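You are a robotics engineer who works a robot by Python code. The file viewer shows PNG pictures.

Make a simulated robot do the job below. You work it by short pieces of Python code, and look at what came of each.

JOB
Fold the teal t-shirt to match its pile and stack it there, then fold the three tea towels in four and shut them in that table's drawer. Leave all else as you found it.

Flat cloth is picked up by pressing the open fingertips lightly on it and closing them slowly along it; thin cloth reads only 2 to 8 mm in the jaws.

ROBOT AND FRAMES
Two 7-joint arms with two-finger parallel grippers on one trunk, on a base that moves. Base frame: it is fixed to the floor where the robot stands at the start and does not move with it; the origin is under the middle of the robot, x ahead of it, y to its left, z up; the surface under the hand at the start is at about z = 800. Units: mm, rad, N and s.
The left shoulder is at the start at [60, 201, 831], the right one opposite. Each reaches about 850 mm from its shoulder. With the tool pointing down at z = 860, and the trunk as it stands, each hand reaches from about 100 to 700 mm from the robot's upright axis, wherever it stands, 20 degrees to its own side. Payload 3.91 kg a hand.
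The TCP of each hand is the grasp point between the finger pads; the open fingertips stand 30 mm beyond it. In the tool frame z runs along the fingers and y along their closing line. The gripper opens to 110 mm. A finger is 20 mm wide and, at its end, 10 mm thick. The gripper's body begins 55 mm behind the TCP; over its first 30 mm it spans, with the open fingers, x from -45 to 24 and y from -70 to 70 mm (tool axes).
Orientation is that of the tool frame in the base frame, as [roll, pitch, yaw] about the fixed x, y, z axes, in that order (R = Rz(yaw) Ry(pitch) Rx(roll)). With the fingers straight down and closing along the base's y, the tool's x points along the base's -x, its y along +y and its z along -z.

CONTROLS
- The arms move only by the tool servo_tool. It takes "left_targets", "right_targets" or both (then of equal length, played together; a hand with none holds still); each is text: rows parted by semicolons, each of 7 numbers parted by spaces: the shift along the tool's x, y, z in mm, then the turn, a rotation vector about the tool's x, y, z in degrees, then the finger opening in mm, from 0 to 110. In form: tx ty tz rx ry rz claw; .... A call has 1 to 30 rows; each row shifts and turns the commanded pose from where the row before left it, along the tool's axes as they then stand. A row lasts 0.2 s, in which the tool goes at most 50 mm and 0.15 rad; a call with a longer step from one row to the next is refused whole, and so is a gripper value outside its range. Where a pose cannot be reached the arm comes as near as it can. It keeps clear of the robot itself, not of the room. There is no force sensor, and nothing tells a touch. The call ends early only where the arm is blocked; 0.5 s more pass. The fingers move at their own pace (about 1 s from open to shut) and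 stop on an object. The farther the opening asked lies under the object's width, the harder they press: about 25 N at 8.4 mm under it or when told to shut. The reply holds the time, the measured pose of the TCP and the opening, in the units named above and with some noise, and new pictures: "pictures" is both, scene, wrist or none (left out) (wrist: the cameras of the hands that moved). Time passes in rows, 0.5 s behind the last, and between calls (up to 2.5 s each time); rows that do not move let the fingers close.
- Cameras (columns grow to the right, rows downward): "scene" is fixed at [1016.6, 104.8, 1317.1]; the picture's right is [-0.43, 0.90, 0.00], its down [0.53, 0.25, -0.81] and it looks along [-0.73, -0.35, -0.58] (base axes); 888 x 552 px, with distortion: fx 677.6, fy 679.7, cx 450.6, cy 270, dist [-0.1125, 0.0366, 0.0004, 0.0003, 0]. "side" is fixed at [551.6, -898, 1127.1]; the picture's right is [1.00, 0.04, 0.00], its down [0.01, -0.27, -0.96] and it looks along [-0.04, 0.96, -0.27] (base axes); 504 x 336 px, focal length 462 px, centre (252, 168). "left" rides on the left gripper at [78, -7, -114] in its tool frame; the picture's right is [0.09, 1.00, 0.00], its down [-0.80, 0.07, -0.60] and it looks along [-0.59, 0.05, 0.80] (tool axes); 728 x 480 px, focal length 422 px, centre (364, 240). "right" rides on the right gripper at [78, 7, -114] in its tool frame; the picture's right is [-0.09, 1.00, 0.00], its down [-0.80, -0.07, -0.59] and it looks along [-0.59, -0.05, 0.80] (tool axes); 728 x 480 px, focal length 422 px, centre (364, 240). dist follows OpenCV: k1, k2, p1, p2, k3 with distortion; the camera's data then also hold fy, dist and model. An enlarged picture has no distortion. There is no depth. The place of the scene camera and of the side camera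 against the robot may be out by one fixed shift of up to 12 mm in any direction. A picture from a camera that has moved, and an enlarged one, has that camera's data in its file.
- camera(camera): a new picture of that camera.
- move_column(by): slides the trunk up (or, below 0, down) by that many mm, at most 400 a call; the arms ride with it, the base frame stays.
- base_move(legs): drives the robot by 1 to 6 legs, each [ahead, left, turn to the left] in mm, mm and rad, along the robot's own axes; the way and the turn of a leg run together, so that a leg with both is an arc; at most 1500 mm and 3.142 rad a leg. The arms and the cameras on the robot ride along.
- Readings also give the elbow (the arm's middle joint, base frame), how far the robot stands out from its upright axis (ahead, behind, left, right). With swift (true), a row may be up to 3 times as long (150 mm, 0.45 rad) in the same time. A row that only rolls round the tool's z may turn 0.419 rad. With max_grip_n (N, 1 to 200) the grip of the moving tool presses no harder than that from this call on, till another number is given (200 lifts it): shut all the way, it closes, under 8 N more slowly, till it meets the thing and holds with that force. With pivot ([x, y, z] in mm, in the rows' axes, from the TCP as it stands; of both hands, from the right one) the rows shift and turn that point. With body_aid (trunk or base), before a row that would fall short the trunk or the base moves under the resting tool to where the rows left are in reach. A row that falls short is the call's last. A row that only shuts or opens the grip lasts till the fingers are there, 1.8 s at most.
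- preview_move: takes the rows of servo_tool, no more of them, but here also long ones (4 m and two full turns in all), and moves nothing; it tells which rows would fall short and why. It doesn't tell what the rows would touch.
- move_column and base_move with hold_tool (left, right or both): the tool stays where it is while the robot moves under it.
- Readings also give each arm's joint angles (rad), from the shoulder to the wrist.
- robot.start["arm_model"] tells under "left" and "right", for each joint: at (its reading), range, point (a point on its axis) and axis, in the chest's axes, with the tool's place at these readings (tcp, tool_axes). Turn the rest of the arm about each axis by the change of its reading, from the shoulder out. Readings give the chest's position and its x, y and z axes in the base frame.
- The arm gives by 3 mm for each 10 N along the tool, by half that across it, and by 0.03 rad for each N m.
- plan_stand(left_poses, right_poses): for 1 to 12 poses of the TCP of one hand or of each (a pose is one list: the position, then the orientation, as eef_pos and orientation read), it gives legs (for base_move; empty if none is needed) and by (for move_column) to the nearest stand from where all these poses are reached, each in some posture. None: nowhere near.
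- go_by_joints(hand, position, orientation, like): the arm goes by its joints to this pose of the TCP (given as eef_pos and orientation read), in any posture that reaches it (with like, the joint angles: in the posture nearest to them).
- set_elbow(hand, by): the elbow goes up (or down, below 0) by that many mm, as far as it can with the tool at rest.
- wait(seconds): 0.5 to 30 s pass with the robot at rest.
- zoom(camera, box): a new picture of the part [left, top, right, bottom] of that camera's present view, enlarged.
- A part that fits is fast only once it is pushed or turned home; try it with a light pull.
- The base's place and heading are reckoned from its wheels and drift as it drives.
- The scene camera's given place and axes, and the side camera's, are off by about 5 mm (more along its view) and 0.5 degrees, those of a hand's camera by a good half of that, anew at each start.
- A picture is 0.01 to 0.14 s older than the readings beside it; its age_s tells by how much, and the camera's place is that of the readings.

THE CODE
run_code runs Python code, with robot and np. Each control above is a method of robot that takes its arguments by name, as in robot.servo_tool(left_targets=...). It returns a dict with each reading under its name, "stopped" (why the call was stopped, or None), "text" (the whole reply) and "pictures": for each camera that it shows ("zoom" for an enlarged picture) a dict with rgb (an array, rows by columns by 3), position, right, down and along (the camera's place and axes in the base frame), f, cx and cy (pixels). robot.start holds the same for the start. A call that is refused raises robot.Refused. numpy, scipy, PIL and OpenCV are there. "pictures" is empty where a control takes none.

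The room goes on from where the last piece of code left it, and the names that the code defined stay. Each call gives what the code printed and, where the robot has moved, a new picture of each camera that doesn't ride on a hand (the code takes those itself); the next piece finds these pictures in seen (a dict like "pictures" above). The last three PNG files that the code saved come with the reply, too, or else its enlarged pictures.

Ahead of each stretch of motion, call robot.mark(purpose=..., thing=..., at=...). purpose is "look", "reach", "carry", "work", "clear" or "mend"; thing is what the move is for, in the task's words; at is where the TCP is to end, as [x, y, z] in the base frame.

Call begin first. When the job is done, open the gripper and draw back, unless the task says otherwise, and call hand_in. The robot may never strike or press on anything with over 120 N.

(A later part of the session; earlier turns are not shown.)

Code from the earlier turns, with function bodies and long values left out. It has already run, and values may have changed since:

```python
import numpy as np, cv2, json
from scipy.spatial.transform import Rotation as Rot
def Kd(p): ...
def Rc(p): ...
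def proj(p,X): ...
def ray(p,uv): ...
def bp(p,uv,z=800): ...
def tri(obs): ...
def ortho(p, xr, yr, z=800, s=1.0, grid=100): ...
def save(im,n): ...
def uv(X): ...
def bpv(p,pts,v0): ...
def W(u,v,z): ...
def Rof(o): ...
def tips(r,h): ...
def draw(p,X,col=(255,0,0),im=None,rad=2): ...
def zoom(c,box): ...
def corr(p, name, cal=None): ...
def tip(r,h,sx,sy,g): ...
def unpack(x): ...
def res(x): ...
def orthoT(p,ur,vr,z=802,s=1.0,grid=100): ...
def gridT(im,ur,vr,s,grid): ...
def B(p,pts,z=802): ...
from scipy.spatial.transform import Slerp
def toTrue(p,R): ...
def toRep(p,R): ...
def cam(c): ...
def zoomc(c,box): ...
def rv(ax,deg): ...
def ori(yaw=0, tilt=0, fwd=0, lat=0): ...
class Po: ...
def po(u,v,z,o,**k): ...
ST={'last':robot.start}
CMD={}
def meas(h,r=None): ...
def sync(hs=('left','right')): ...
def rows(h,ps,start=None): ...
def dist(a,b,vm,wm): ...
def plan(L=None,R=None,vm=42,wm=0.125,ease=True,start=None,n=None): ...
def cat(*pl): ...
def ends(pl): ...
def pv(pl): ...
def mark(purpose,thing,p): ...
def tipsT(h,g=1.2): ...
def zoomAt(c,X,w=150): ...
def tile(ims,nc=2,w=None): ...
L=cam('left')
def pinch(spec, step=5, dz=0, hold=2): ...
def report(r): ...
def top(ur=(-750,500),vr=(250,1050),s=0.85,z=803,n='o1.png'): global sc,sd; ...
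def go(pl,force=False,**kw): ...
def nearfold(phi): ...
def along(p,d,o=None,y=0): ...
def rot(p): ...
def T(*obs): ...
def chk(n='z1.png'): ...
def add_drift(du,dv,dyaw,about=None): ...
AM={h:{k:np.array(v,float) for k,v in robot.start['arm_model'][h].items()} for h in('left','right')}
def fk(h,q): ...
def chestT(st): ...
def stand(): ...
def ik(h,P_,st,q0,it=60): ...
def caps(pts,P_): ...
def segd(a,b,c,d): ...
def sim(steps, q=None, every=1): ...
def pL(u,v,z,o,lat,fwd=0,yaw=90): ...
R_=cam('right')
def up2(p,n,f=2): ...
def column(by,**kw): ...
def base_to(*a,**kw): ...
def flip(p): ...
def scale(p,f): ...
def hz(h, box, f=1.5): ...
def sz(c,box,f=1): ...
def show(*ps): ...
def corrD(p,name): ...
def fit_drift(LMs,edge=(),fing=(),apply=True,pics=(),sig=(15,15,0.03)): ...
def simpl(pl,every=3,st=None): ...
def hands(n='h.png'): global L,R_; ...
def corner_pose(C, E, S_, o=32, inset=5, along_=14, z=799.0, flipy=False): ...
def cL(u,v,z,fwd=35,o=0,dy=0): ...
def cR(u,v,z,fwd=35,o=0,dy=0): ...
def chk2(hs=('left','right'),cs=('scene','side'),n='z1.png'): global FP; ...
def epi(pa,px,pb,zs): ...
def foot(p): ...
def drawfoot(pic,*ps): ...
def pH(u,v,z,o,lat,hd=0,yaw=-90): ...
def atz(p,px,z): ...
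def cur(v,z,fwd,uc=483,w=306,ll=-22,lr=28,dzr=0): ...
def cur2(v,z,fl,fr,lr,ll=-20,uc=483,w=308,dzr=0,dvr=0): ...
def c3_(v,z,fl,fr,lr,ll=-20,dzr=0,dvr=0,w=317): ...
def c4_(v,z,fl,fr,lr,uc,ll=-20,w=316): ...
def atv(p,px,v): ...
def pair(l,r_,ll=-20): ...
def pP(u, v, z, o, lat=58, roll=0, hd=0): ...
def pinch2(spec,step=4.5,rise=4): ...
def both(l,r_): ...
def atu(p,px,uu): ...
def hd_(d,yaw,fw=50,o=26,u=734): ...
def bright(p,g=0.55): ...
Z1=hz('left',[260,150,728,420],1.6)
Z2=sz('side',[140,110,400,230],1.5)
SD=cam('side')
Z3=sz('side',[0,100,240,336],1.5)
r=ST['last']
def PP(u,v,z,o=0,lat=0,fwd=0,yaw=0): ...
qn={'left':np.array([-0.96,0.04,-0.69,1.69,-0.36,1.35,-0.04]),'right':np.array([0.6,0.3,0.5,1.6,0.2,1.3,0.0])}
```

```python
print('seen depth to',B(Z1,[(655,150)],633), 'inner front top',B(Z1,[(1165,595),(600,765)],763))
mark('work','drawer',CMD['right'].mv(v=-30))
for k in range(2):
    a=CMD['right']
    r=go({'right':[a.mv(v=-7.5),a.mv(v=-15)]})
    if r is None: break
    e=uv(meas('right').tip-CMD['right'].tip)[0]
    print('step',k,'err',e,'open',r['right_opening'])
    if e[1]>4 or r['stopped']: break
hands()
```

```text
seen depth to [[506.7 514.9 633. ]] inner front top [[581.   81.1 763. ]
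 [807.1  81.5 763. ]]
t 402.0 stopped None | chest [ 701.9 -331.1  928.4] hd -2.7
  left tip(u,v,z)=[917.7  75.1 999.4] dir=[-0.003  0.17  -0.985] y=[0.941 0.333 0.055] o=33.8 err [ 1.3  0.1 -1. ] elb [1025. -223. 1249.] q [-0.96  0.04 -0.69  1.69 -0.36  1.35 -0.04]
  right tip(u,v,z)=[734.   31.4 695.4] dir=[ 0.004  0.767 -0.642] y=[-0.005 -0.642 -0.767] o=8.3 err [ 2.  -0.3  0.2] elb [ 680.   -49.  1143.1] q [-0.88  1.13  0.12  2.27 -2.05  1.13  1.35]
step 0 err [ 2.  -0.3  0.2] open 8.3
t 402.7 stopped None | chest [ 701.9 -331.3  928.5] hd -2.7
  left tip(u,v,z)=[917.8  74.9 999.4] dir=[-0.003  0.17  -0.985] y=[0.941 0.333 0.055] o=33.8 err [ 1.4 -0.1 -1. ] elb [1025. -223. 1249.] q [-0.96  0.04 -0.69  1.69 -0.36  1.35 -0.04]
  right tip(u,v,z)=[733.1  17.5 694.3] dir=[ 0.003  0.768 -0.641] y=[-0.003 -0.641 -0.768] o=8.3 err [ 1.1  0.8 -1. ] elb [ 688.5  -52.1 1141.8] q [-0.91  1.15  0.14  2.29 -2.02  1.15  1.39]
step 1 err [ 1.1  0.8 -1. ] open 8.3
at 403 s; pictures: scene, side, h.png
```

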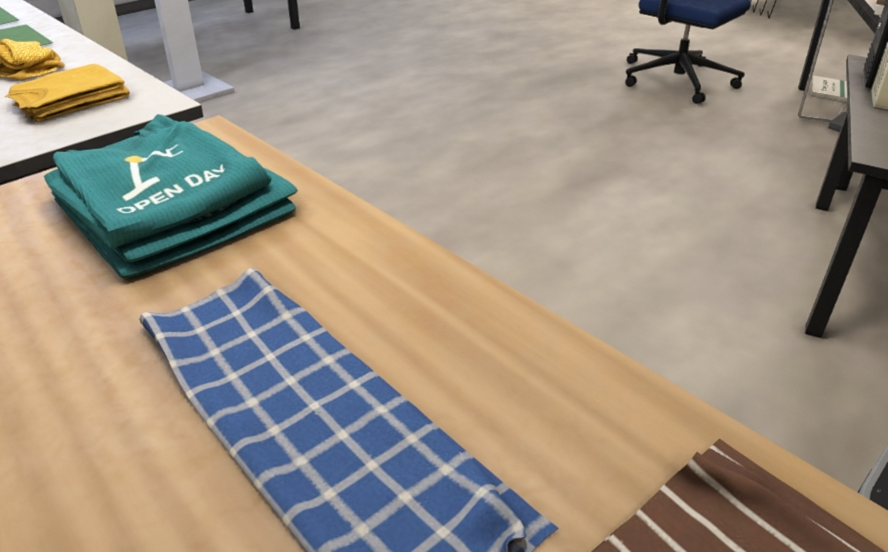

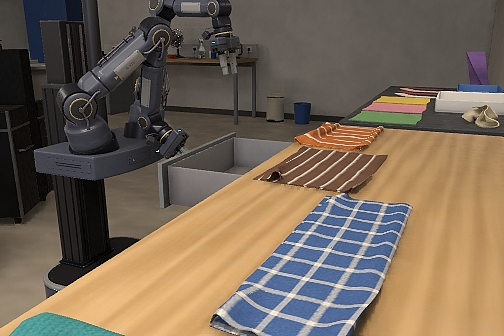

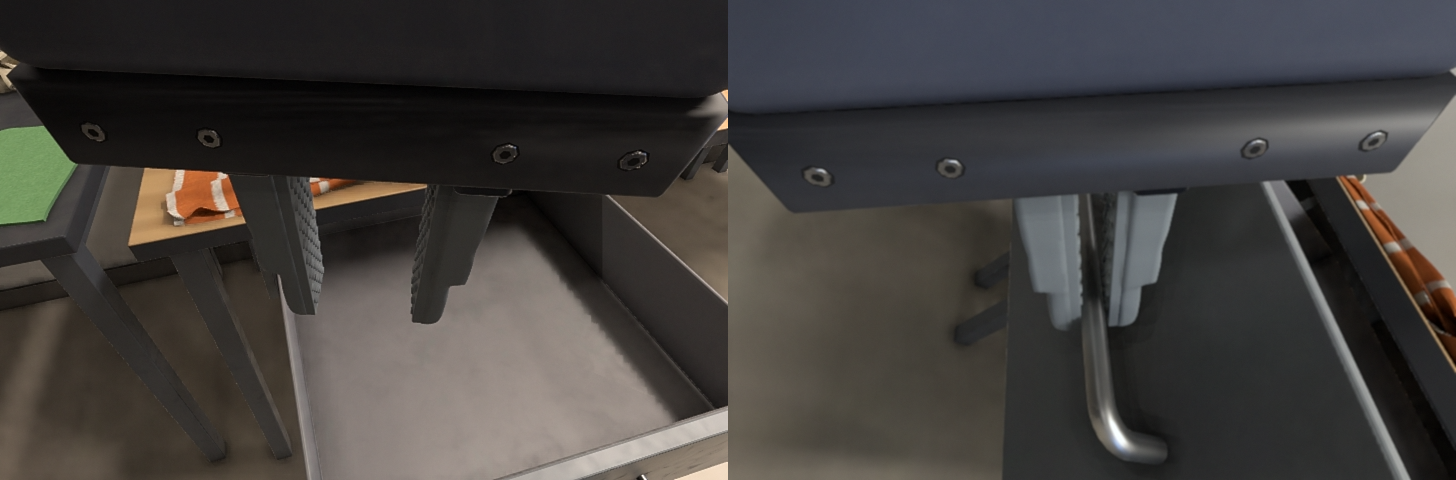

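```python
def rel(P_,stB,stA=None):
    # pose at stand A that rides to P_ when the robot goes to stand B
    stA=stA or stand();cA,RA=chestT(stA);cB,RB=chestT(stB);M=RA@RB.T
    return Po(cA+M@(P_.tip-cB),M@P_.R,P_.o)
stO=(790,-25,20,1145)
Lt=rel(PP(900,415,1040,60),stO);Rt=rel(PP(700,490,1040,60),stO)
print(Lt,Rt)
a=CMD['right'];b=Po(a.tip,a.R,26)
c=Po(a.tip-22*a.R[:,2],a.R,26)
d=c.mv(v=-6,z=70)
e=pL(640,40,850,45,0,22,40)
p1={'right':[Po(a.tip,a.R,20),b,b,Po(a.tip-9*a.R[:,2],a.R,26),c]}
l0=CMD['left']
lm=lambda s:Po(l0.tip*(1-s)+Lt.tip*s,Slerp([0,1],Rot.from_matrix([l0.R,Lt.R]))([s]).as_matrix()[0],l0.o*(1-s)+Lt.o*s)
p2=plan(L=[lm(0.03),lm(0.3),Lt],R=[d,e,Rt],start={'left':l0,'right':c})
p1['left']=[l0]*5
pl=cat(p1,p2);print(len(pl['left']))
for x in pl['right'][::2]: print(x)
simpl(pl,3);pv(pl);
```

```text
tip(u,v,z)=[655.3 119.8 823.5] dir=[ 0.  0. -1.] y=[0.94  0.341 0.   ] o=60.0 tip(u,v,z)=[441.7 122.2 823.5] dir=[ 0.  0. -1.] y=[0.94  0.341 0.   ] o=60.0
25
tip(u,v,z)=[732.   16.7 695.3] dir=[-0.     0.766 -0.643] y=[ 0.    -0.643 -0.766] o=20.0
tip(u,v,z)=[732.   16.7 695.3] dir=[-0.     0.766 -0.643] y=[ 0.    -0.643 -0.766] o=26.0
tip(u,v,z)=[732.   -0.2 709.4] dir=[-0.     0.766 -0.643] y=[ 0.    -0.643 -0.766] o=26.0
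tip(u,v,z)=[732.   -6.1 776. ] dir=[-0.     0.766 -0.643] y=[ 0.    -0.643 -0.766] o=26.0
tip(u,v,z)=[724.8  -2.4 806.9] dir=[-0.038  0.693 -0.72 ] y=[ 0.193 -0.702 -0.685] o=30.3
tip(u,v,z)=[704.1   8.3 829.5] dir=[-0.054  0.599 -0.799] y=[ 0.399 -0.721 -0.567] o=34.9
tip(u,v,z)=[675.5  22.8 844. ] dir=[-0.044  0.496 -0.867] y=[ 0.586 -0.69  -0.425] o=39.6
tip(u,v,z)=[644.6  37.8 849.9] dir=[-0.008  0.391 -0.92 ] y=[ 0.745 -0.612 -0.266] o=44.3
tip(u,v,z)=[612.4  52.5 849.8] dir=[-0.031  0.311 -0.95 ] y=[ 0.875 -0.451 -0.176] o=47.8
tip(u,v,z)=[573.6  69.  848.2] dir=[-0.05   0.227 -0.973] y=[ 0.961 -0.253 -0.108] o=51.1
tip(u,v,z)=[528.8  87.4 843.5] dir=[-0.048  0.141 -0.989] y=[ 0.998 -0.035 -0.054] o=54.4
tip(u,v,z)=[479.1 107.3 834. ] dir=[-0.027  0.056 -0.998] y=[ 0.982  0.188 -0.016] o=57.7
tip(u,v,z)=[441.7 122.2 823.5] dir=[-0. -0. -1.] y=[ 0.94   0.341 -0.   ] o=60.0
0  l e0 q[-1.   0.  -0.7  1.7 -0.4  1.3 -0. ] elb[1007 -263 1250] | r e0 q[-0.9  1.1  0.1  2.3 -2.   1.2  1.4] elb[ 679  -80 1142] | gap 114
3  l e0 q[-1.   0.  -0.7  1.7 -0.4  1.3 -0. ] elb[1007 -263 1250] | r e0 q[-0.9  1.1  0.2  2.3 -2.   1.2  1.4] elb[ 679  -86 1147] | gap 109
6  l e0 q[-1.   0.1 -0.7  1.7 -0.3  1.3 -0. ] elb[1002 -259 1251] | r e0 q[-1.   0.8  0.3  2.4 -1.7  1.1  1.1] elb[ 617 -127 1211] | gap 87
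9  l e0 q[-1.   0.1 -0.7  1.7 -0.3  1.3 -0. ] elb[ 987 -249 1255] | r e0 q[-0.8  0.6  0.3  2.3 -1.4  1.   1. ] elb[ 531 -145 1240] | gap 119
12  l e0 q[-1.   0.2 -0.7  1.7 -0.3  1.2  0. ] elb[ 967 -235 1258] | r e0 q[-0.6  0.4  0.3  2.2 -1.1  0.9  0.8] elb[ 459 -169 1248] | gap 123
15  l e0 q[-1.   0.3 -0.6  1.7 -0.2  1.2  0. ] elb[ 939 -215 1260] | r e0 q[-0.4  0.3  0.3  2.2 -0.8  0.8  0.6] elb[ 422 -186 1246] | gap 103
18  l e0 q[-0.9  0.5 -0.6  1.7 -0.1  1.1  0.1] elb[ 895 -185 1255] | r e0 q[-0.3  0.3  0.2  2.1 -0.7  0.9  0.6] elb[ 411 -183 1242] | gap 74
21  l e0 q[-0.9  0.7 -0.5  1.6 -0.   1.1  0.1] elb[ 840 -148 1236] | r e0 q[-0.1  0.3  0.1  1.9 -0.5  1.   0.6] elb[ 400 -167 1234] | gap 62
24  l e0 q[-0.9  0.8 -0.5  1.5  0.1  1.1  0.2] elb[ 792 -117 1207] | r e0 q[ 0.   0.4  0.   1.7 -0.4  1.   0.5] elb[ 389 -140 1219] | gap 74
preview(25): every row is in reach
at 403 s; pictures: scene, side
```

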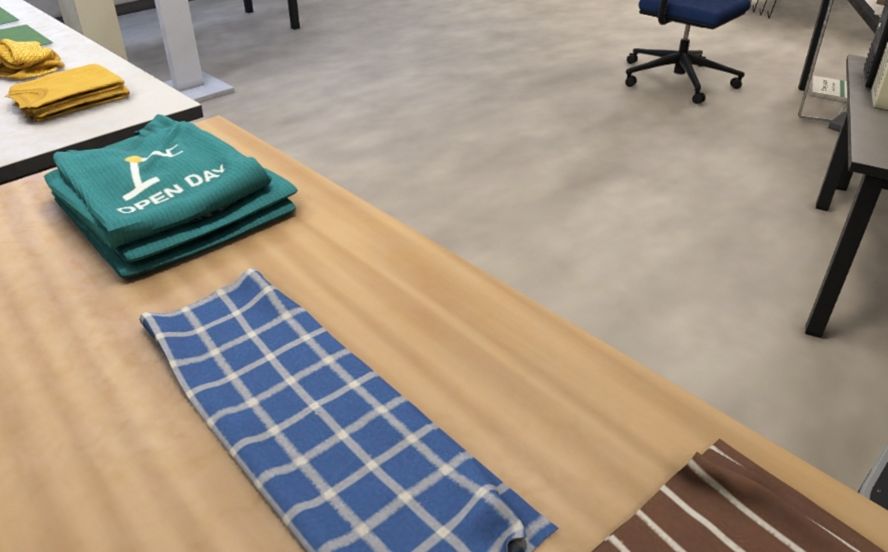

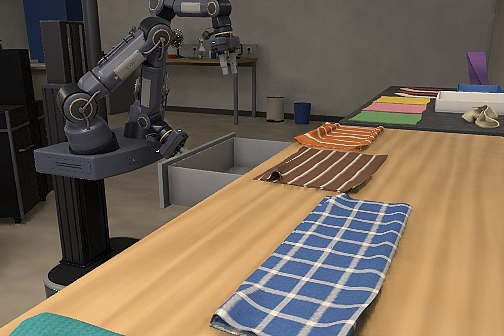

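```python
c=Po(a.tip-18*a.R[:,2],a.R,26);d=c.mv(v=-4,z=70)
p1={'right':[b,b,Po(a.tip-8*a.R[:,2],a.R,26),c],'left':[l0]*4}
p2=plan(L=[lm(0.03),lm(0.3),Lt],R=[d,e,Rt],start={'left':l0,'right':c})
mark('clear','drawer',Rt)
r=go(cat(p1,p2))
if r and not r['stopped']:
    mark('reach','orange tea towel',PP(900,415,1040,60))
    column(215)
hands()
```

```text
t 409.6 stopped None | chest [ 698.8 -330.9  929.1] hd -2.7
  left tip(u,v,z)=[654.5 119.5 822. ] dir=[ 0.004  0.003 -1.   ] y=[0.938 0.346 0.005] o=60.0 err [-0.8 -0.3 -1.5] elb [ 801.8  -85.  1211.9] q [-0.91  0.84 -0.46  1.48  0.04  1.07  0.18]
  right tip(u,v,z)=[440.3 121.7 823.4] dir=[-0.     0.003 -1.   ] y=[0.94  0.341 0.001] o=59.1 err [-1.4 -0.5 -0.1] elb [ 399.7 -126.3 1218.6] q [ 0.02  0.39 -0.01  1.75 -0.41  1.02  0.54]
t 412.8 stopped None | chest [ 699.  -330.7 1142.4] hd -2.7
  left tip(u,v,z)=[ 654.9  119.8 1036.3] dir=[ 0.002  0.002 -1.   ] y=[0.938 0.346 0.003] o=60.0 err [0. 0. 0.] elb [ 801.1  -86.2 1423.5] q [-0.92  0.84 -0.47  1.48  0.05  1.07  0.18]
  right tip(u,v,z)=[ 440.5  121.  1038.6] dir=[-0.     0.003 -1.   ] y=[0.94  0.341 0.001] o=59.1 err [0. 0. 0.] elb [ 400.9 -126.9 1435.4] q [ 0.02  0.39 -0.    1.75 -0.41  1.02  0.55]
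at 413 s; pictures: scene, side, h.png
```

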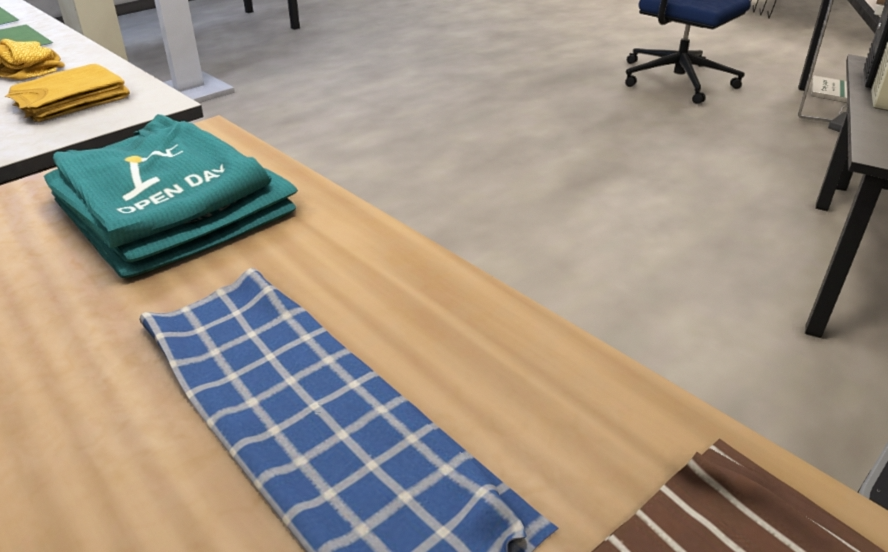

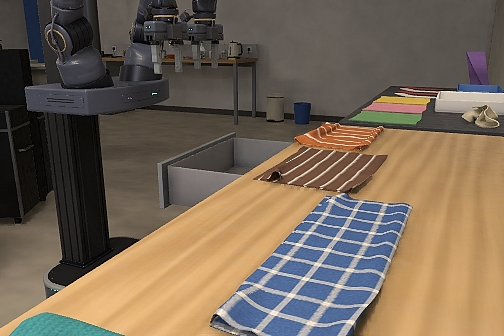

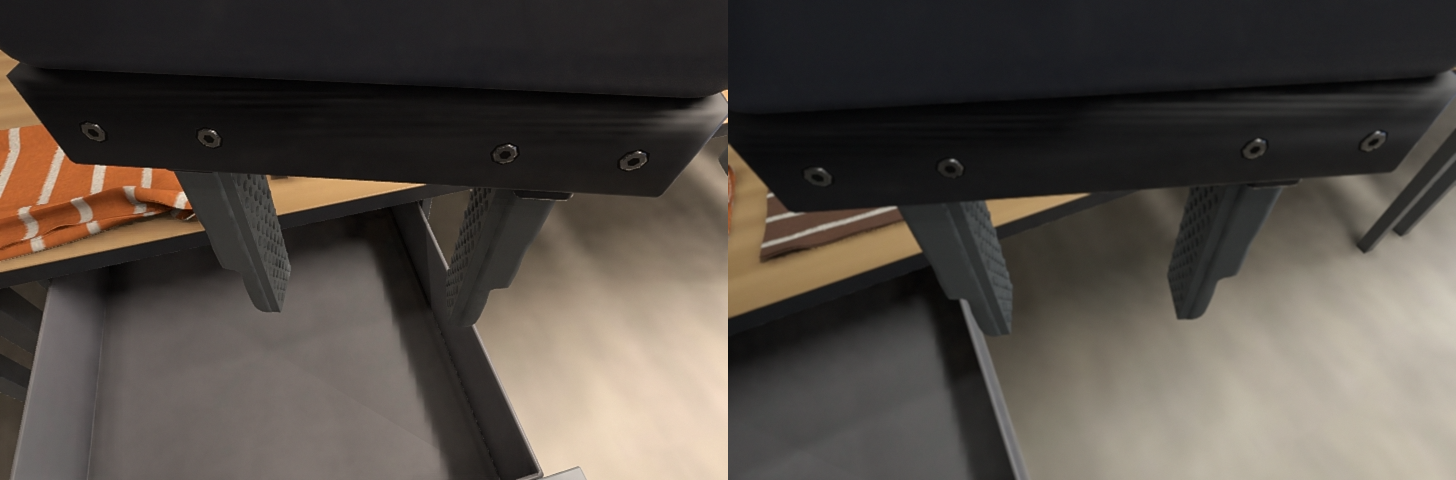

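```python
DRW_L=L  # view of the drawer, for later reference
print('drawer corners',B(L,[(540,474)],751),B(L,[(50,280),(15,478)],751),B(L,[(108,270),(88,478),(388,210),(500,474)],633))
base_to(790,-25,20)
hands()
```

```text
drawer corners [[509.5  55.4 751. ]] [[965.4 390.8 751. ]
 [962.7 177.1 751. ]] [[962.3 481.5 633. ]
 [961.6 191.4 633. ]
 [513.1 480.7 633. ]
 [508.   70.5 633. ]]
leg [318.437  36.521   0.348]
t 415.3 stopped None | chest [ 792.4  -21.2 1142.4] hd 17.0
  left tip(u,v,z)=[ 901.7  418.2 1036. ] dir=[ 0.004 -0.002 -1.   ] y=[1.    0.009 0.004] o=60.0 err [0. 0. 0.] elb [ 946.   189.6 1422.2] q [-0.92  0.84 -0.47  1.48  0.05  1.07  0.18]
  right tip(u,v,z)=[ 698.8  491.6 1038.6] dir=[ 0.002  0.001 -1.   ] y=[1.    0.007 0.002] o=59.1 err [0. 0. 0.] elb [ 555.9  284.2 1436.8] q [ 0.02  0.39 -0.    1.75 -0.41  1.02  0.55]
at 415 s; pictures: scene, side, h.png
```

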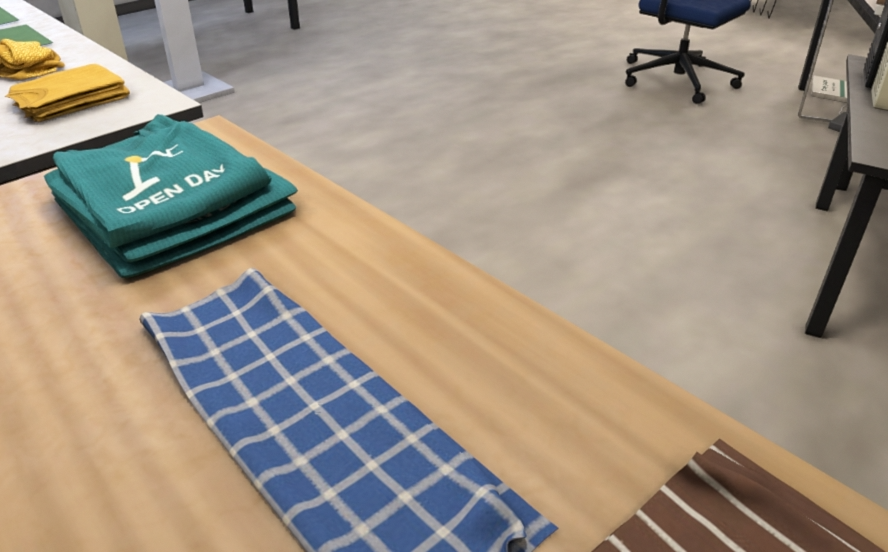

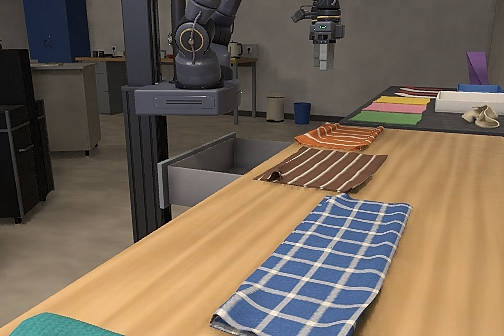

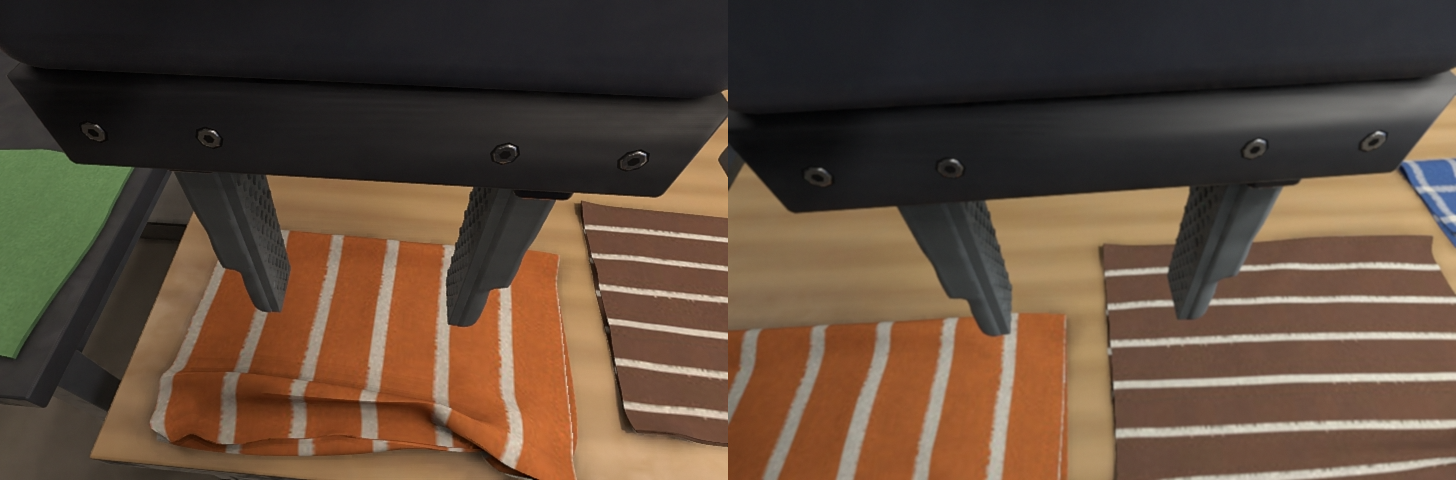

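```python
O1=hz('left',[120,190,620,480],2.2);save(O1['rgb'],'a.png');print(O1['rgb'].shape)
O2=sz('side',[285,110,395,160],2.5);save(O2['rgb'],'b.png');print(O2['rgb'].shape)
print('edge',B(L,[(92,458),(260,479)],799.5))
print('brown far corners L',B(L,[(582,202)],808),' R',B(R_,[(375,245),(704,236)],808))
print('orange far right',B(L,[(558,254)],808),B(R_,[(338,314)],808))
```

```text
(1056, 1602, 3)
(840, 1260, 3)
edge [[1121.1  383.9  799.5]
 [ 981.   379.2  799.5]]
brown far corners L [[665. 686. 808.]]  R [[669.9 687.1 808. ]
 [302.7 665.2 808. ]]
orange far right [[707.5 609.1 808. ]] [[715.2 607.3 808. ]]
at 415 s; pictures: a.png, b.png
```

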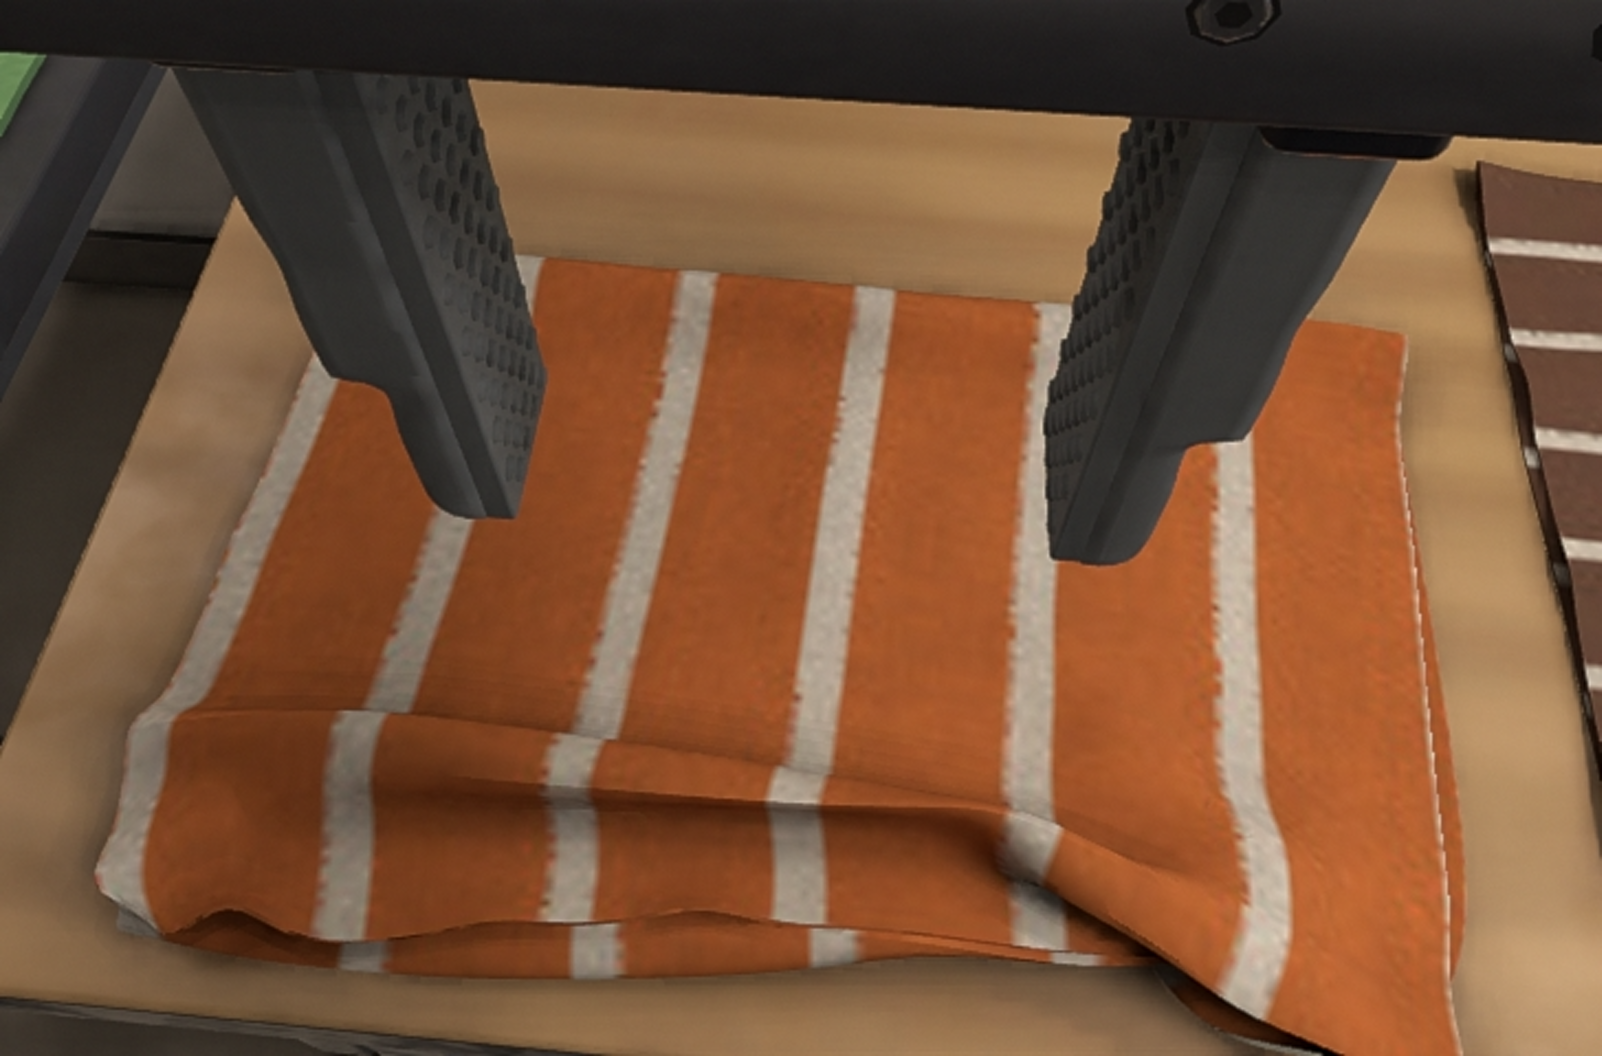

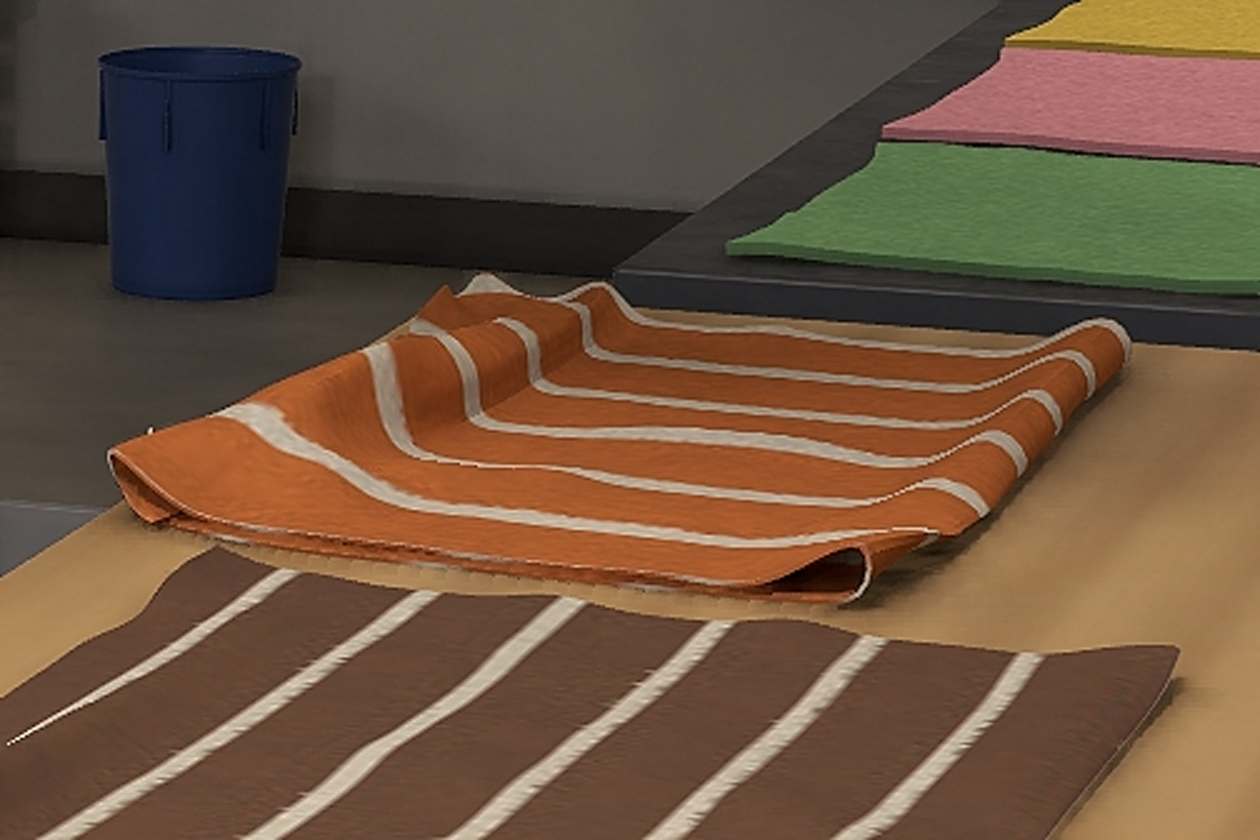

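```python
print('near top',B(O1,[(778,920)],815),'near bottom',B(O1,[(808,965)],802),'ridge',B(O1,[(768,802)],822),'flat',B(O1,[(795,740),(822,470)],804),'far',B(O1,[(858,286)],815))
print('left edge',B(O1,[(160,700),(312,356)],804),'right edge',B(O1,[(1425,680),(1400,430)],804),'near corners',B(O1,[(96,880)],825),B(O1,[(118,930)],802))
print('R cam stripe',B(R_,[(149,323)],815),B(R_,[(118,430)],804))
Lp=PP(898,424,835,62,fwd=3);Rp=PP(893,594,835,62,fwd=-3)
pl=plan(L=[PP(900,410,940,62,fwd=2),Lp],R=[PP(830,595,960,62,fwd=-2),Rp]);simpl(pl,2);pv(pl);
```

```text
near top [[902.  412.7 815. ]] near bottom [[893.9 405.3 802. ]] ridge [[906.6 439.1 822. ]] flat [[901.1 461.2 804. ]
 [898.4 546.3 804. ]] far [[890.  610.9 815. ]]
left edge [[1081.4  459.4  804. ]
 [1071.   577.1  804. ]] right edge [[723.4 491.2 804. ]
 [714.4 574.  804. ]] near corners [[1071.1  407.4  825. ]] [[1072.4  400.4  802. ]]
R cam stripe [[894.1 611.2 815. ]] [[905.  519.5 804. ]]
0  l e0 q[-0.9  0.9 -0.5  1.5  0.1  1.   0.2] elb[ 949  150 1420] | r e0 q[ 0.   0.5  0.   1.7 -0.4  1.   0.6] elb[ 576  281 1425] | gap 73
2  l e0 q[-0.9  0.9 -0.5  1.6  0.1  0.9  0.2] elb[ 943  162 1411] | r e0 q[-0.   0.7  0.   1.4 -0.4  1.1  0.6] elb[ 626  343 1379] | gap 61
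4  l e0 q[-0.9  1.  -0.4  1.6  0.1  0.8  0.2] elb[ 935  182 1393] | r e0 q[-0.1  0.9  0.   1.2 -0.4  1.1  0.6] elb[ 667  376 1334] | gap 55
6  l e0 q[-0.8  1.1 -0.4  1.6  0.1  0.6  0.2] elb[ 927  213 1361] | r e0 q[-0.1  1.1  0.   1.1 -0.4  1.1  0.7] elb[ 702  396 1288] | gap 36
8  l e0 q[-0.8  1.2 -0.4  1.6  0.1  0.5  0.1] elb[ 921  237 1327] | r e0 q[-0.1  1.3  0.   1.  -0.4  1.   0.7] elb[ 726  407 1243] | gap 25
preview(9): every row is in reach
at 415 s; pictures: scene, side
```

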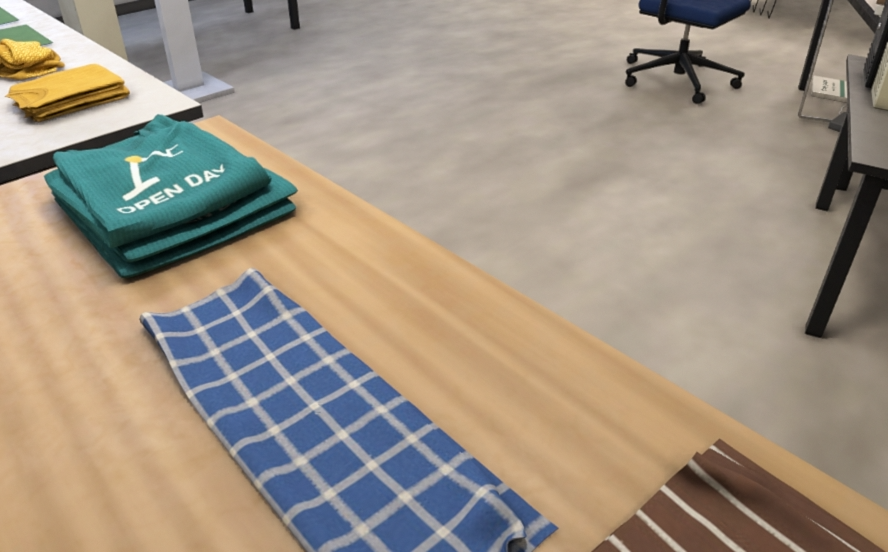

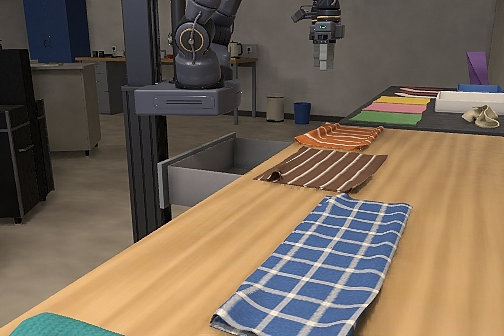

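```python
Lp=PP(898,423,840,62,fwd=3);Rp=PP(894,592,840,62,fwd=-3)
pl=plan(L=[PP(900,410,940,62,fwd=2),Lp],R=[PP(830,595,960,62,fwd=-2),Rp])
mark('reach','orange tea towel',Lp.mv(z=-40))
go(pl);hands()
A=hz('left',[164,200,564,480],1.3);Bq=hz('right',[164,200,564,480],1.3)
save(tile([drawfoot(A,Lp.mv(z=-36)),drawfoot(Bq,Rp.mv(z=-36))]),'a.png')
```

```text
t 418.1 stopped None | chest [ 792.8  -21.  1142.4] hd 17.0
  left tip(u,v,z)=[898.5 420.8 839.8] dir=[ 0.004  0.056 -0.998] y=[1.    0.    0.004] o=61.8 err [ 0.5 -2.2 -0.2] elb [ 915.2  271.4 1334.4] q [-0.77  1.2  -0.38  1.58  0.09  0.54  0.17]
  right tip(u,v,z)=[892.2 592.5 840.1] dir=[-0.005 -0.049 -0.999] y=[ 1.     0.001 -0.005] o=61.1 err [-1.8  0.5  0.1] elb [ 714.   436.  1249.2] q [-0.11  1.26 -0.01  0.98 -0.38  1.01  0.68]
at 418 s; pictures: scene, side, h.png, a.png
```

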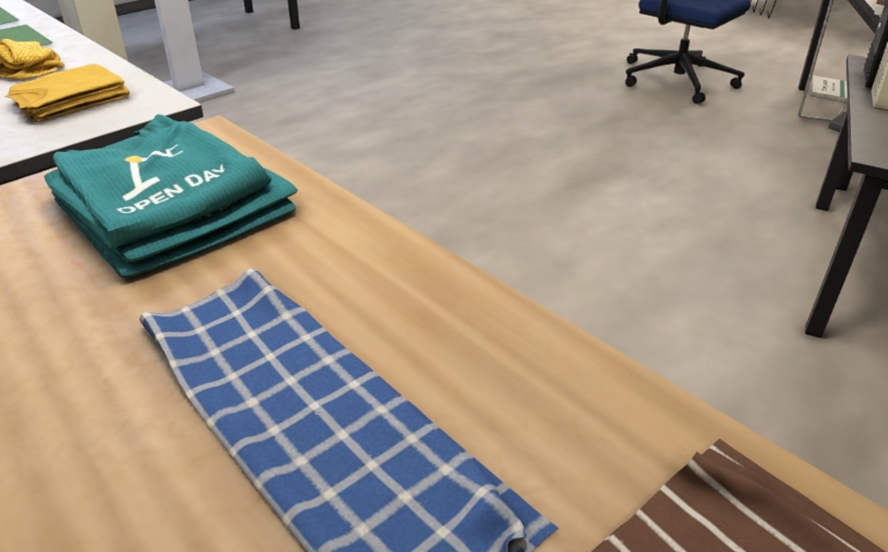

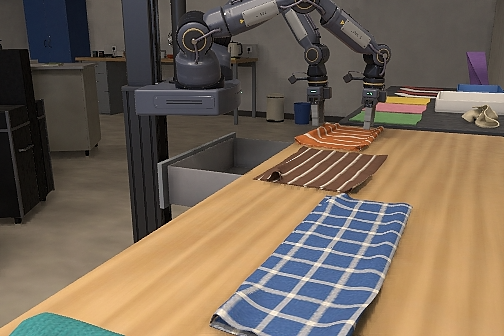

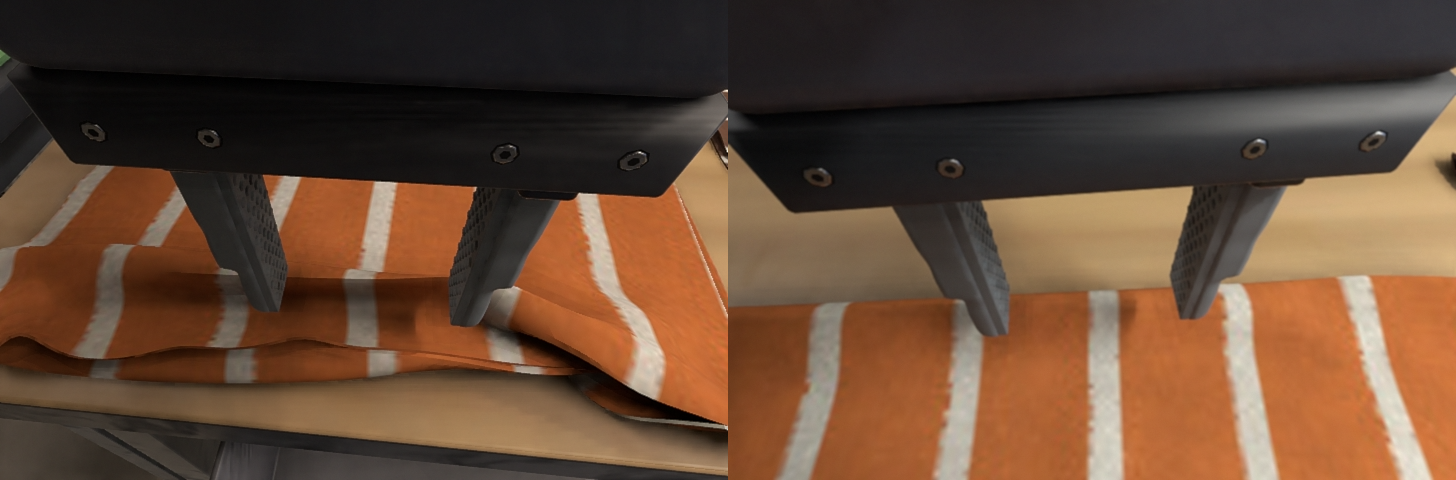

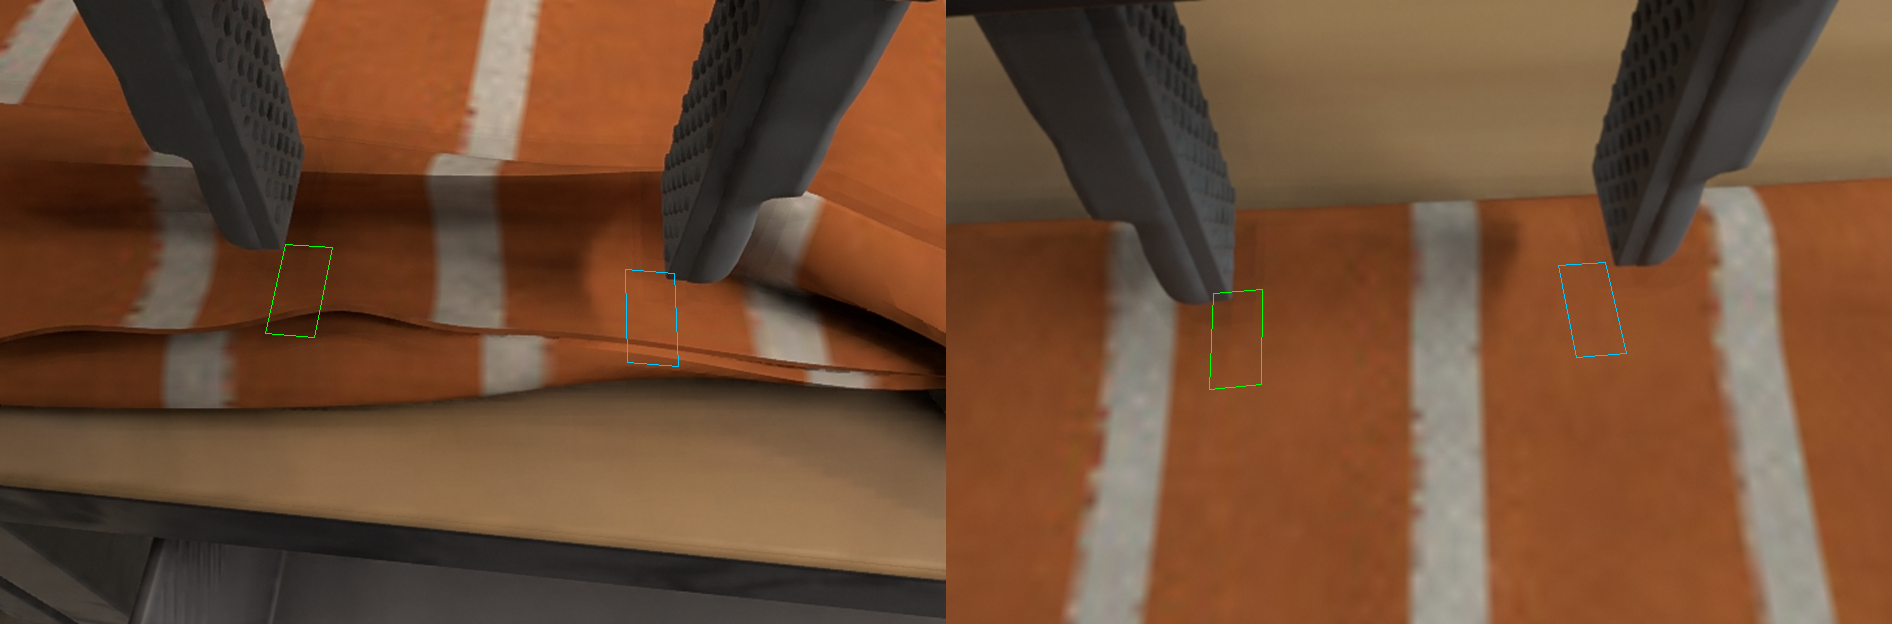

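```python
print('top hem',T((O1,(778,920)),(A,(436,325))))
print('bot hem',T((O1,(808,965)),(A,(483,398))))
print('top hem L stripe',T((O1,(592,922)),(A,(203,328))),'bot',T((O1,(622,978)),(A,(235,407))))
print('bot hem R stripe',T((O1,(1052,962)),(A,(808,383))))
print('ridge',T((O1,(768,802)),(A,(427,173))))
print('far',T((O1,(858,286)),(Bq,(1413-946,203))))
```

```text
top hem (array([903.1, 412.4, 815.5]), np.float64(5.9))
bot hem (array([894.3, 406.1, 797.3]), np.float64(2.1))
top hem L stripe (array([948.8, 409.4, 812.1]), np.float64(0.1)) bot (array([940.9, 398.3, 803.6]), np.float64(2.9))
bot hem R stripe (array([833.4, 409.7, 807.9]), np.float64(2.1))
ridge (array([907.3, 436.8, 829.7]), np.float64(5.0))
far (array([891.1, 620.3, 802. ]), np.float64(5.1))
at 418 s; pictures: none, as the robot has not moved
```

```python
Lp=PP(897,429,800.5,62,fwd=3);Rp=PP(894,595,800.5,62,fwd=-3)
pl={'left':[Lp.mv(z=28,v=-1),Lp.mv(z=14),Lp.mv(z=5),Lp],'right':[Rp.mv(z=28),Rp.mv(z=14),Rp.mv(z=5),Rp]}
mark('reach','orange tea towel',Lp)
go(pl);hands()
```

```text
t 419.4 stopped None | chest [ 792.6  -21.8 1142.7] hd 17.0
  left tip(u,v,z)=[897.2 428.7 803.4] dir=[-0.001  0.056 -0.998] y=[ 1.     0.001 -0.001] o=61.7 err [ 0.2 -0.3  2.9] elb [ 915.   291.  1303.6] q [-0.73  1.3  -0.36  1.51  0.09  0.5   0.16]
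  right tip(u,v,z)=[893.7 593.8 802.8] dir=[-0.    -0.046 -0.999] y=[ 1.     0.002 -0.001] o=61.1 err [-0.3 -1.2  2.3] elb [ 723.3  441.4 1220.3] q [-0.09  1.35 -0.02  0.93 -0.38  0.97  0.67]
at 419 s; pictures: scene, side, h.png
```

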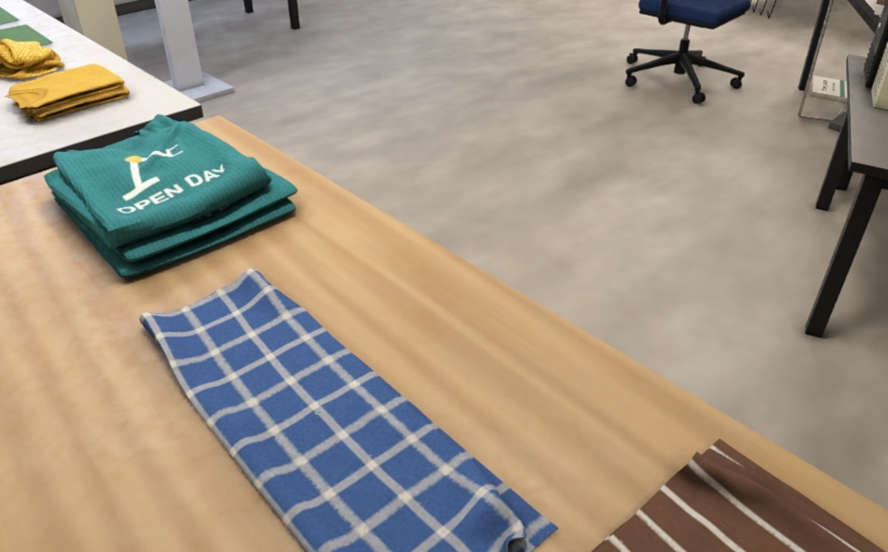

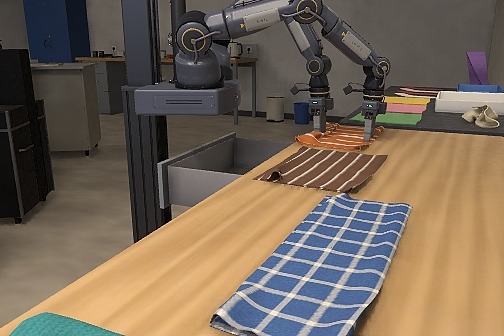

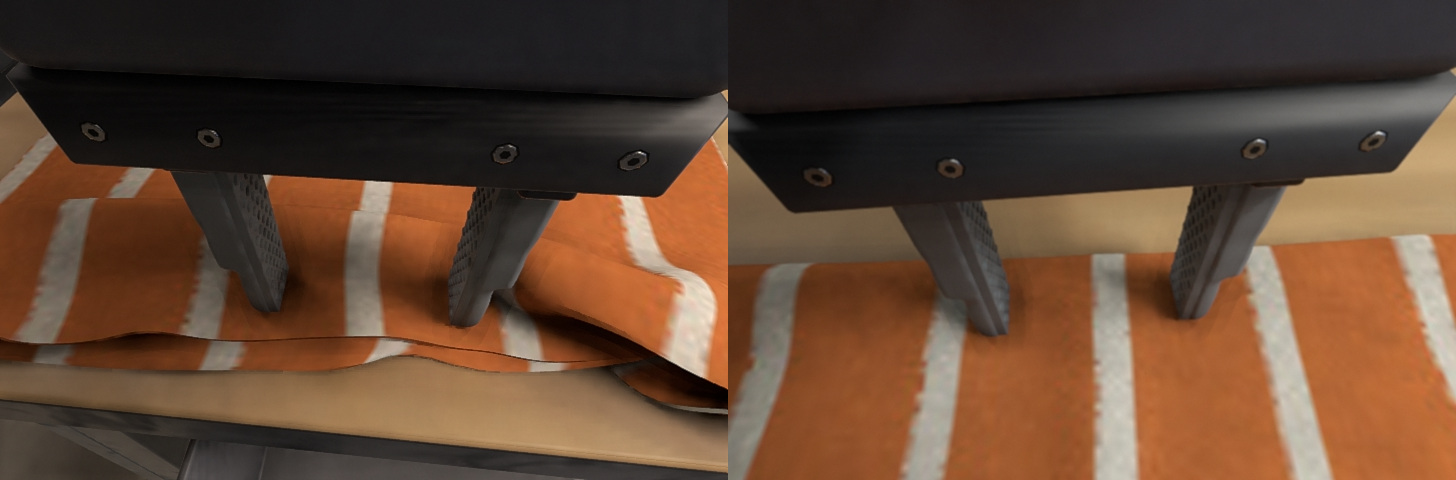

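```python
mark('work','orange tea towel',CMD['left'].mv(z=4))
go(pinch2({'left':0,'right':0}));hands()
```

```text
t 426.0 stopped None | chest [ 792.8  -21.  1142.4] hd 17.0
  left tip(u,v,z)=[897.7 430.9 805.5] dir=[-0.003  0.056 -0.998] y=[ 1.     0.001 -0.003] o=12.9 err [0.7 1.9 0.7] elb [ 913.5  289.4 1307. ] q [-0.73  1.29 -0.36  1.52  0.09  0.5   0.16]
  right tip(u,v,z)=[895.1 593.4 803.8] dir=[ 0.002 -0.052 -0.999] y=[1.    0.004 0.002] o=2.5 err [ 1.1 -1.6 -1. ] elb [ 721.2  440.7 1221.9] q [-0.09  1.34 -0.02  0.93 -0.38  0.98  0.67]
at 426 s; pictures: scene, side, h.png
```

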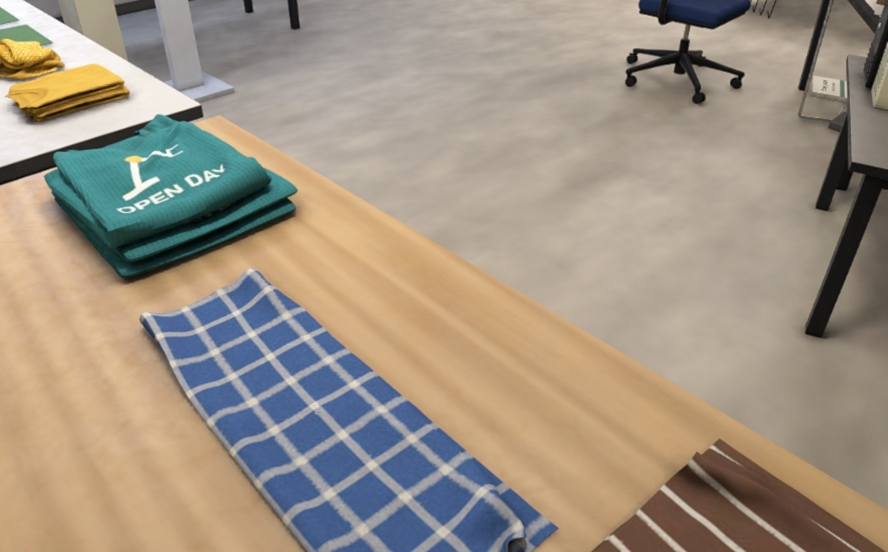

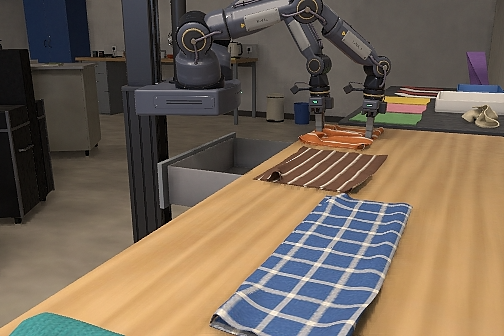

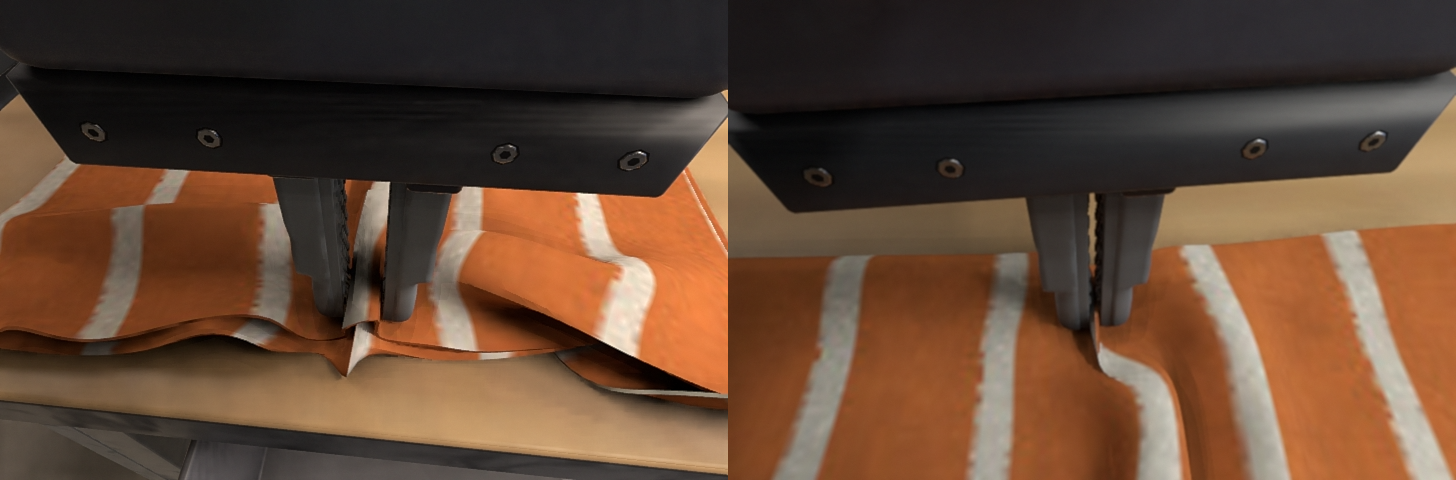

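```python
A=hz('left',[264,220,464,400],1.3);Bq=hz('right',[264,220,464,400],1.3)
save(tile([bright(A),bright(Bq)]),'a0.png')
l,r_=CMD['left'],CMD['right']
mark('work','orange tea towel',l.mv(z=200))
go({'left':[l.mv(z=2),l.mv(z=5),l.mv(z=10),l.mv(z=20),l.mv(z=32),l.mv(z=40)],'right':[r_.mv(z=2),r_.mv(z=5),r_.mv(z=10),r_.mv(z=20),r_.mv(z=32),r_.mv(z=40)]})
hands()
O2=sz('side',[285,100,395,160],2.2);save(O2['rgb'],'b.png')
```

```text
t 427.9 stopped None | chest [ 792.8  -20.9 1142.4] hd 17.0
  left tip(u,v,z)=[897.6 429.6 845.6] dir=[-0.001  0.056 -0.998] y=[ 1.     0.002 -0.001] o=12.4 err [0.6 0.6 0.8] elb [ 919.2  272.6 1333.8] q [-0.76  1.19 -0.37  1.55  0.08  0.57  0.17]
  right tip(u,v,z)=[896.6 595.3 846. ] dir=[ 0.002 -0.053 -0.999] y=[1.    0.006 0.002] o=2.6 err [2.6 0.3 1.2] elb [ 716.7  433.5 1249.8] q [-0.11  1.26 -0.01  0.96 -0.36  1.04  0.67]
at 428 s; pictures: scene, side, a0.png, h.png, b.png
```

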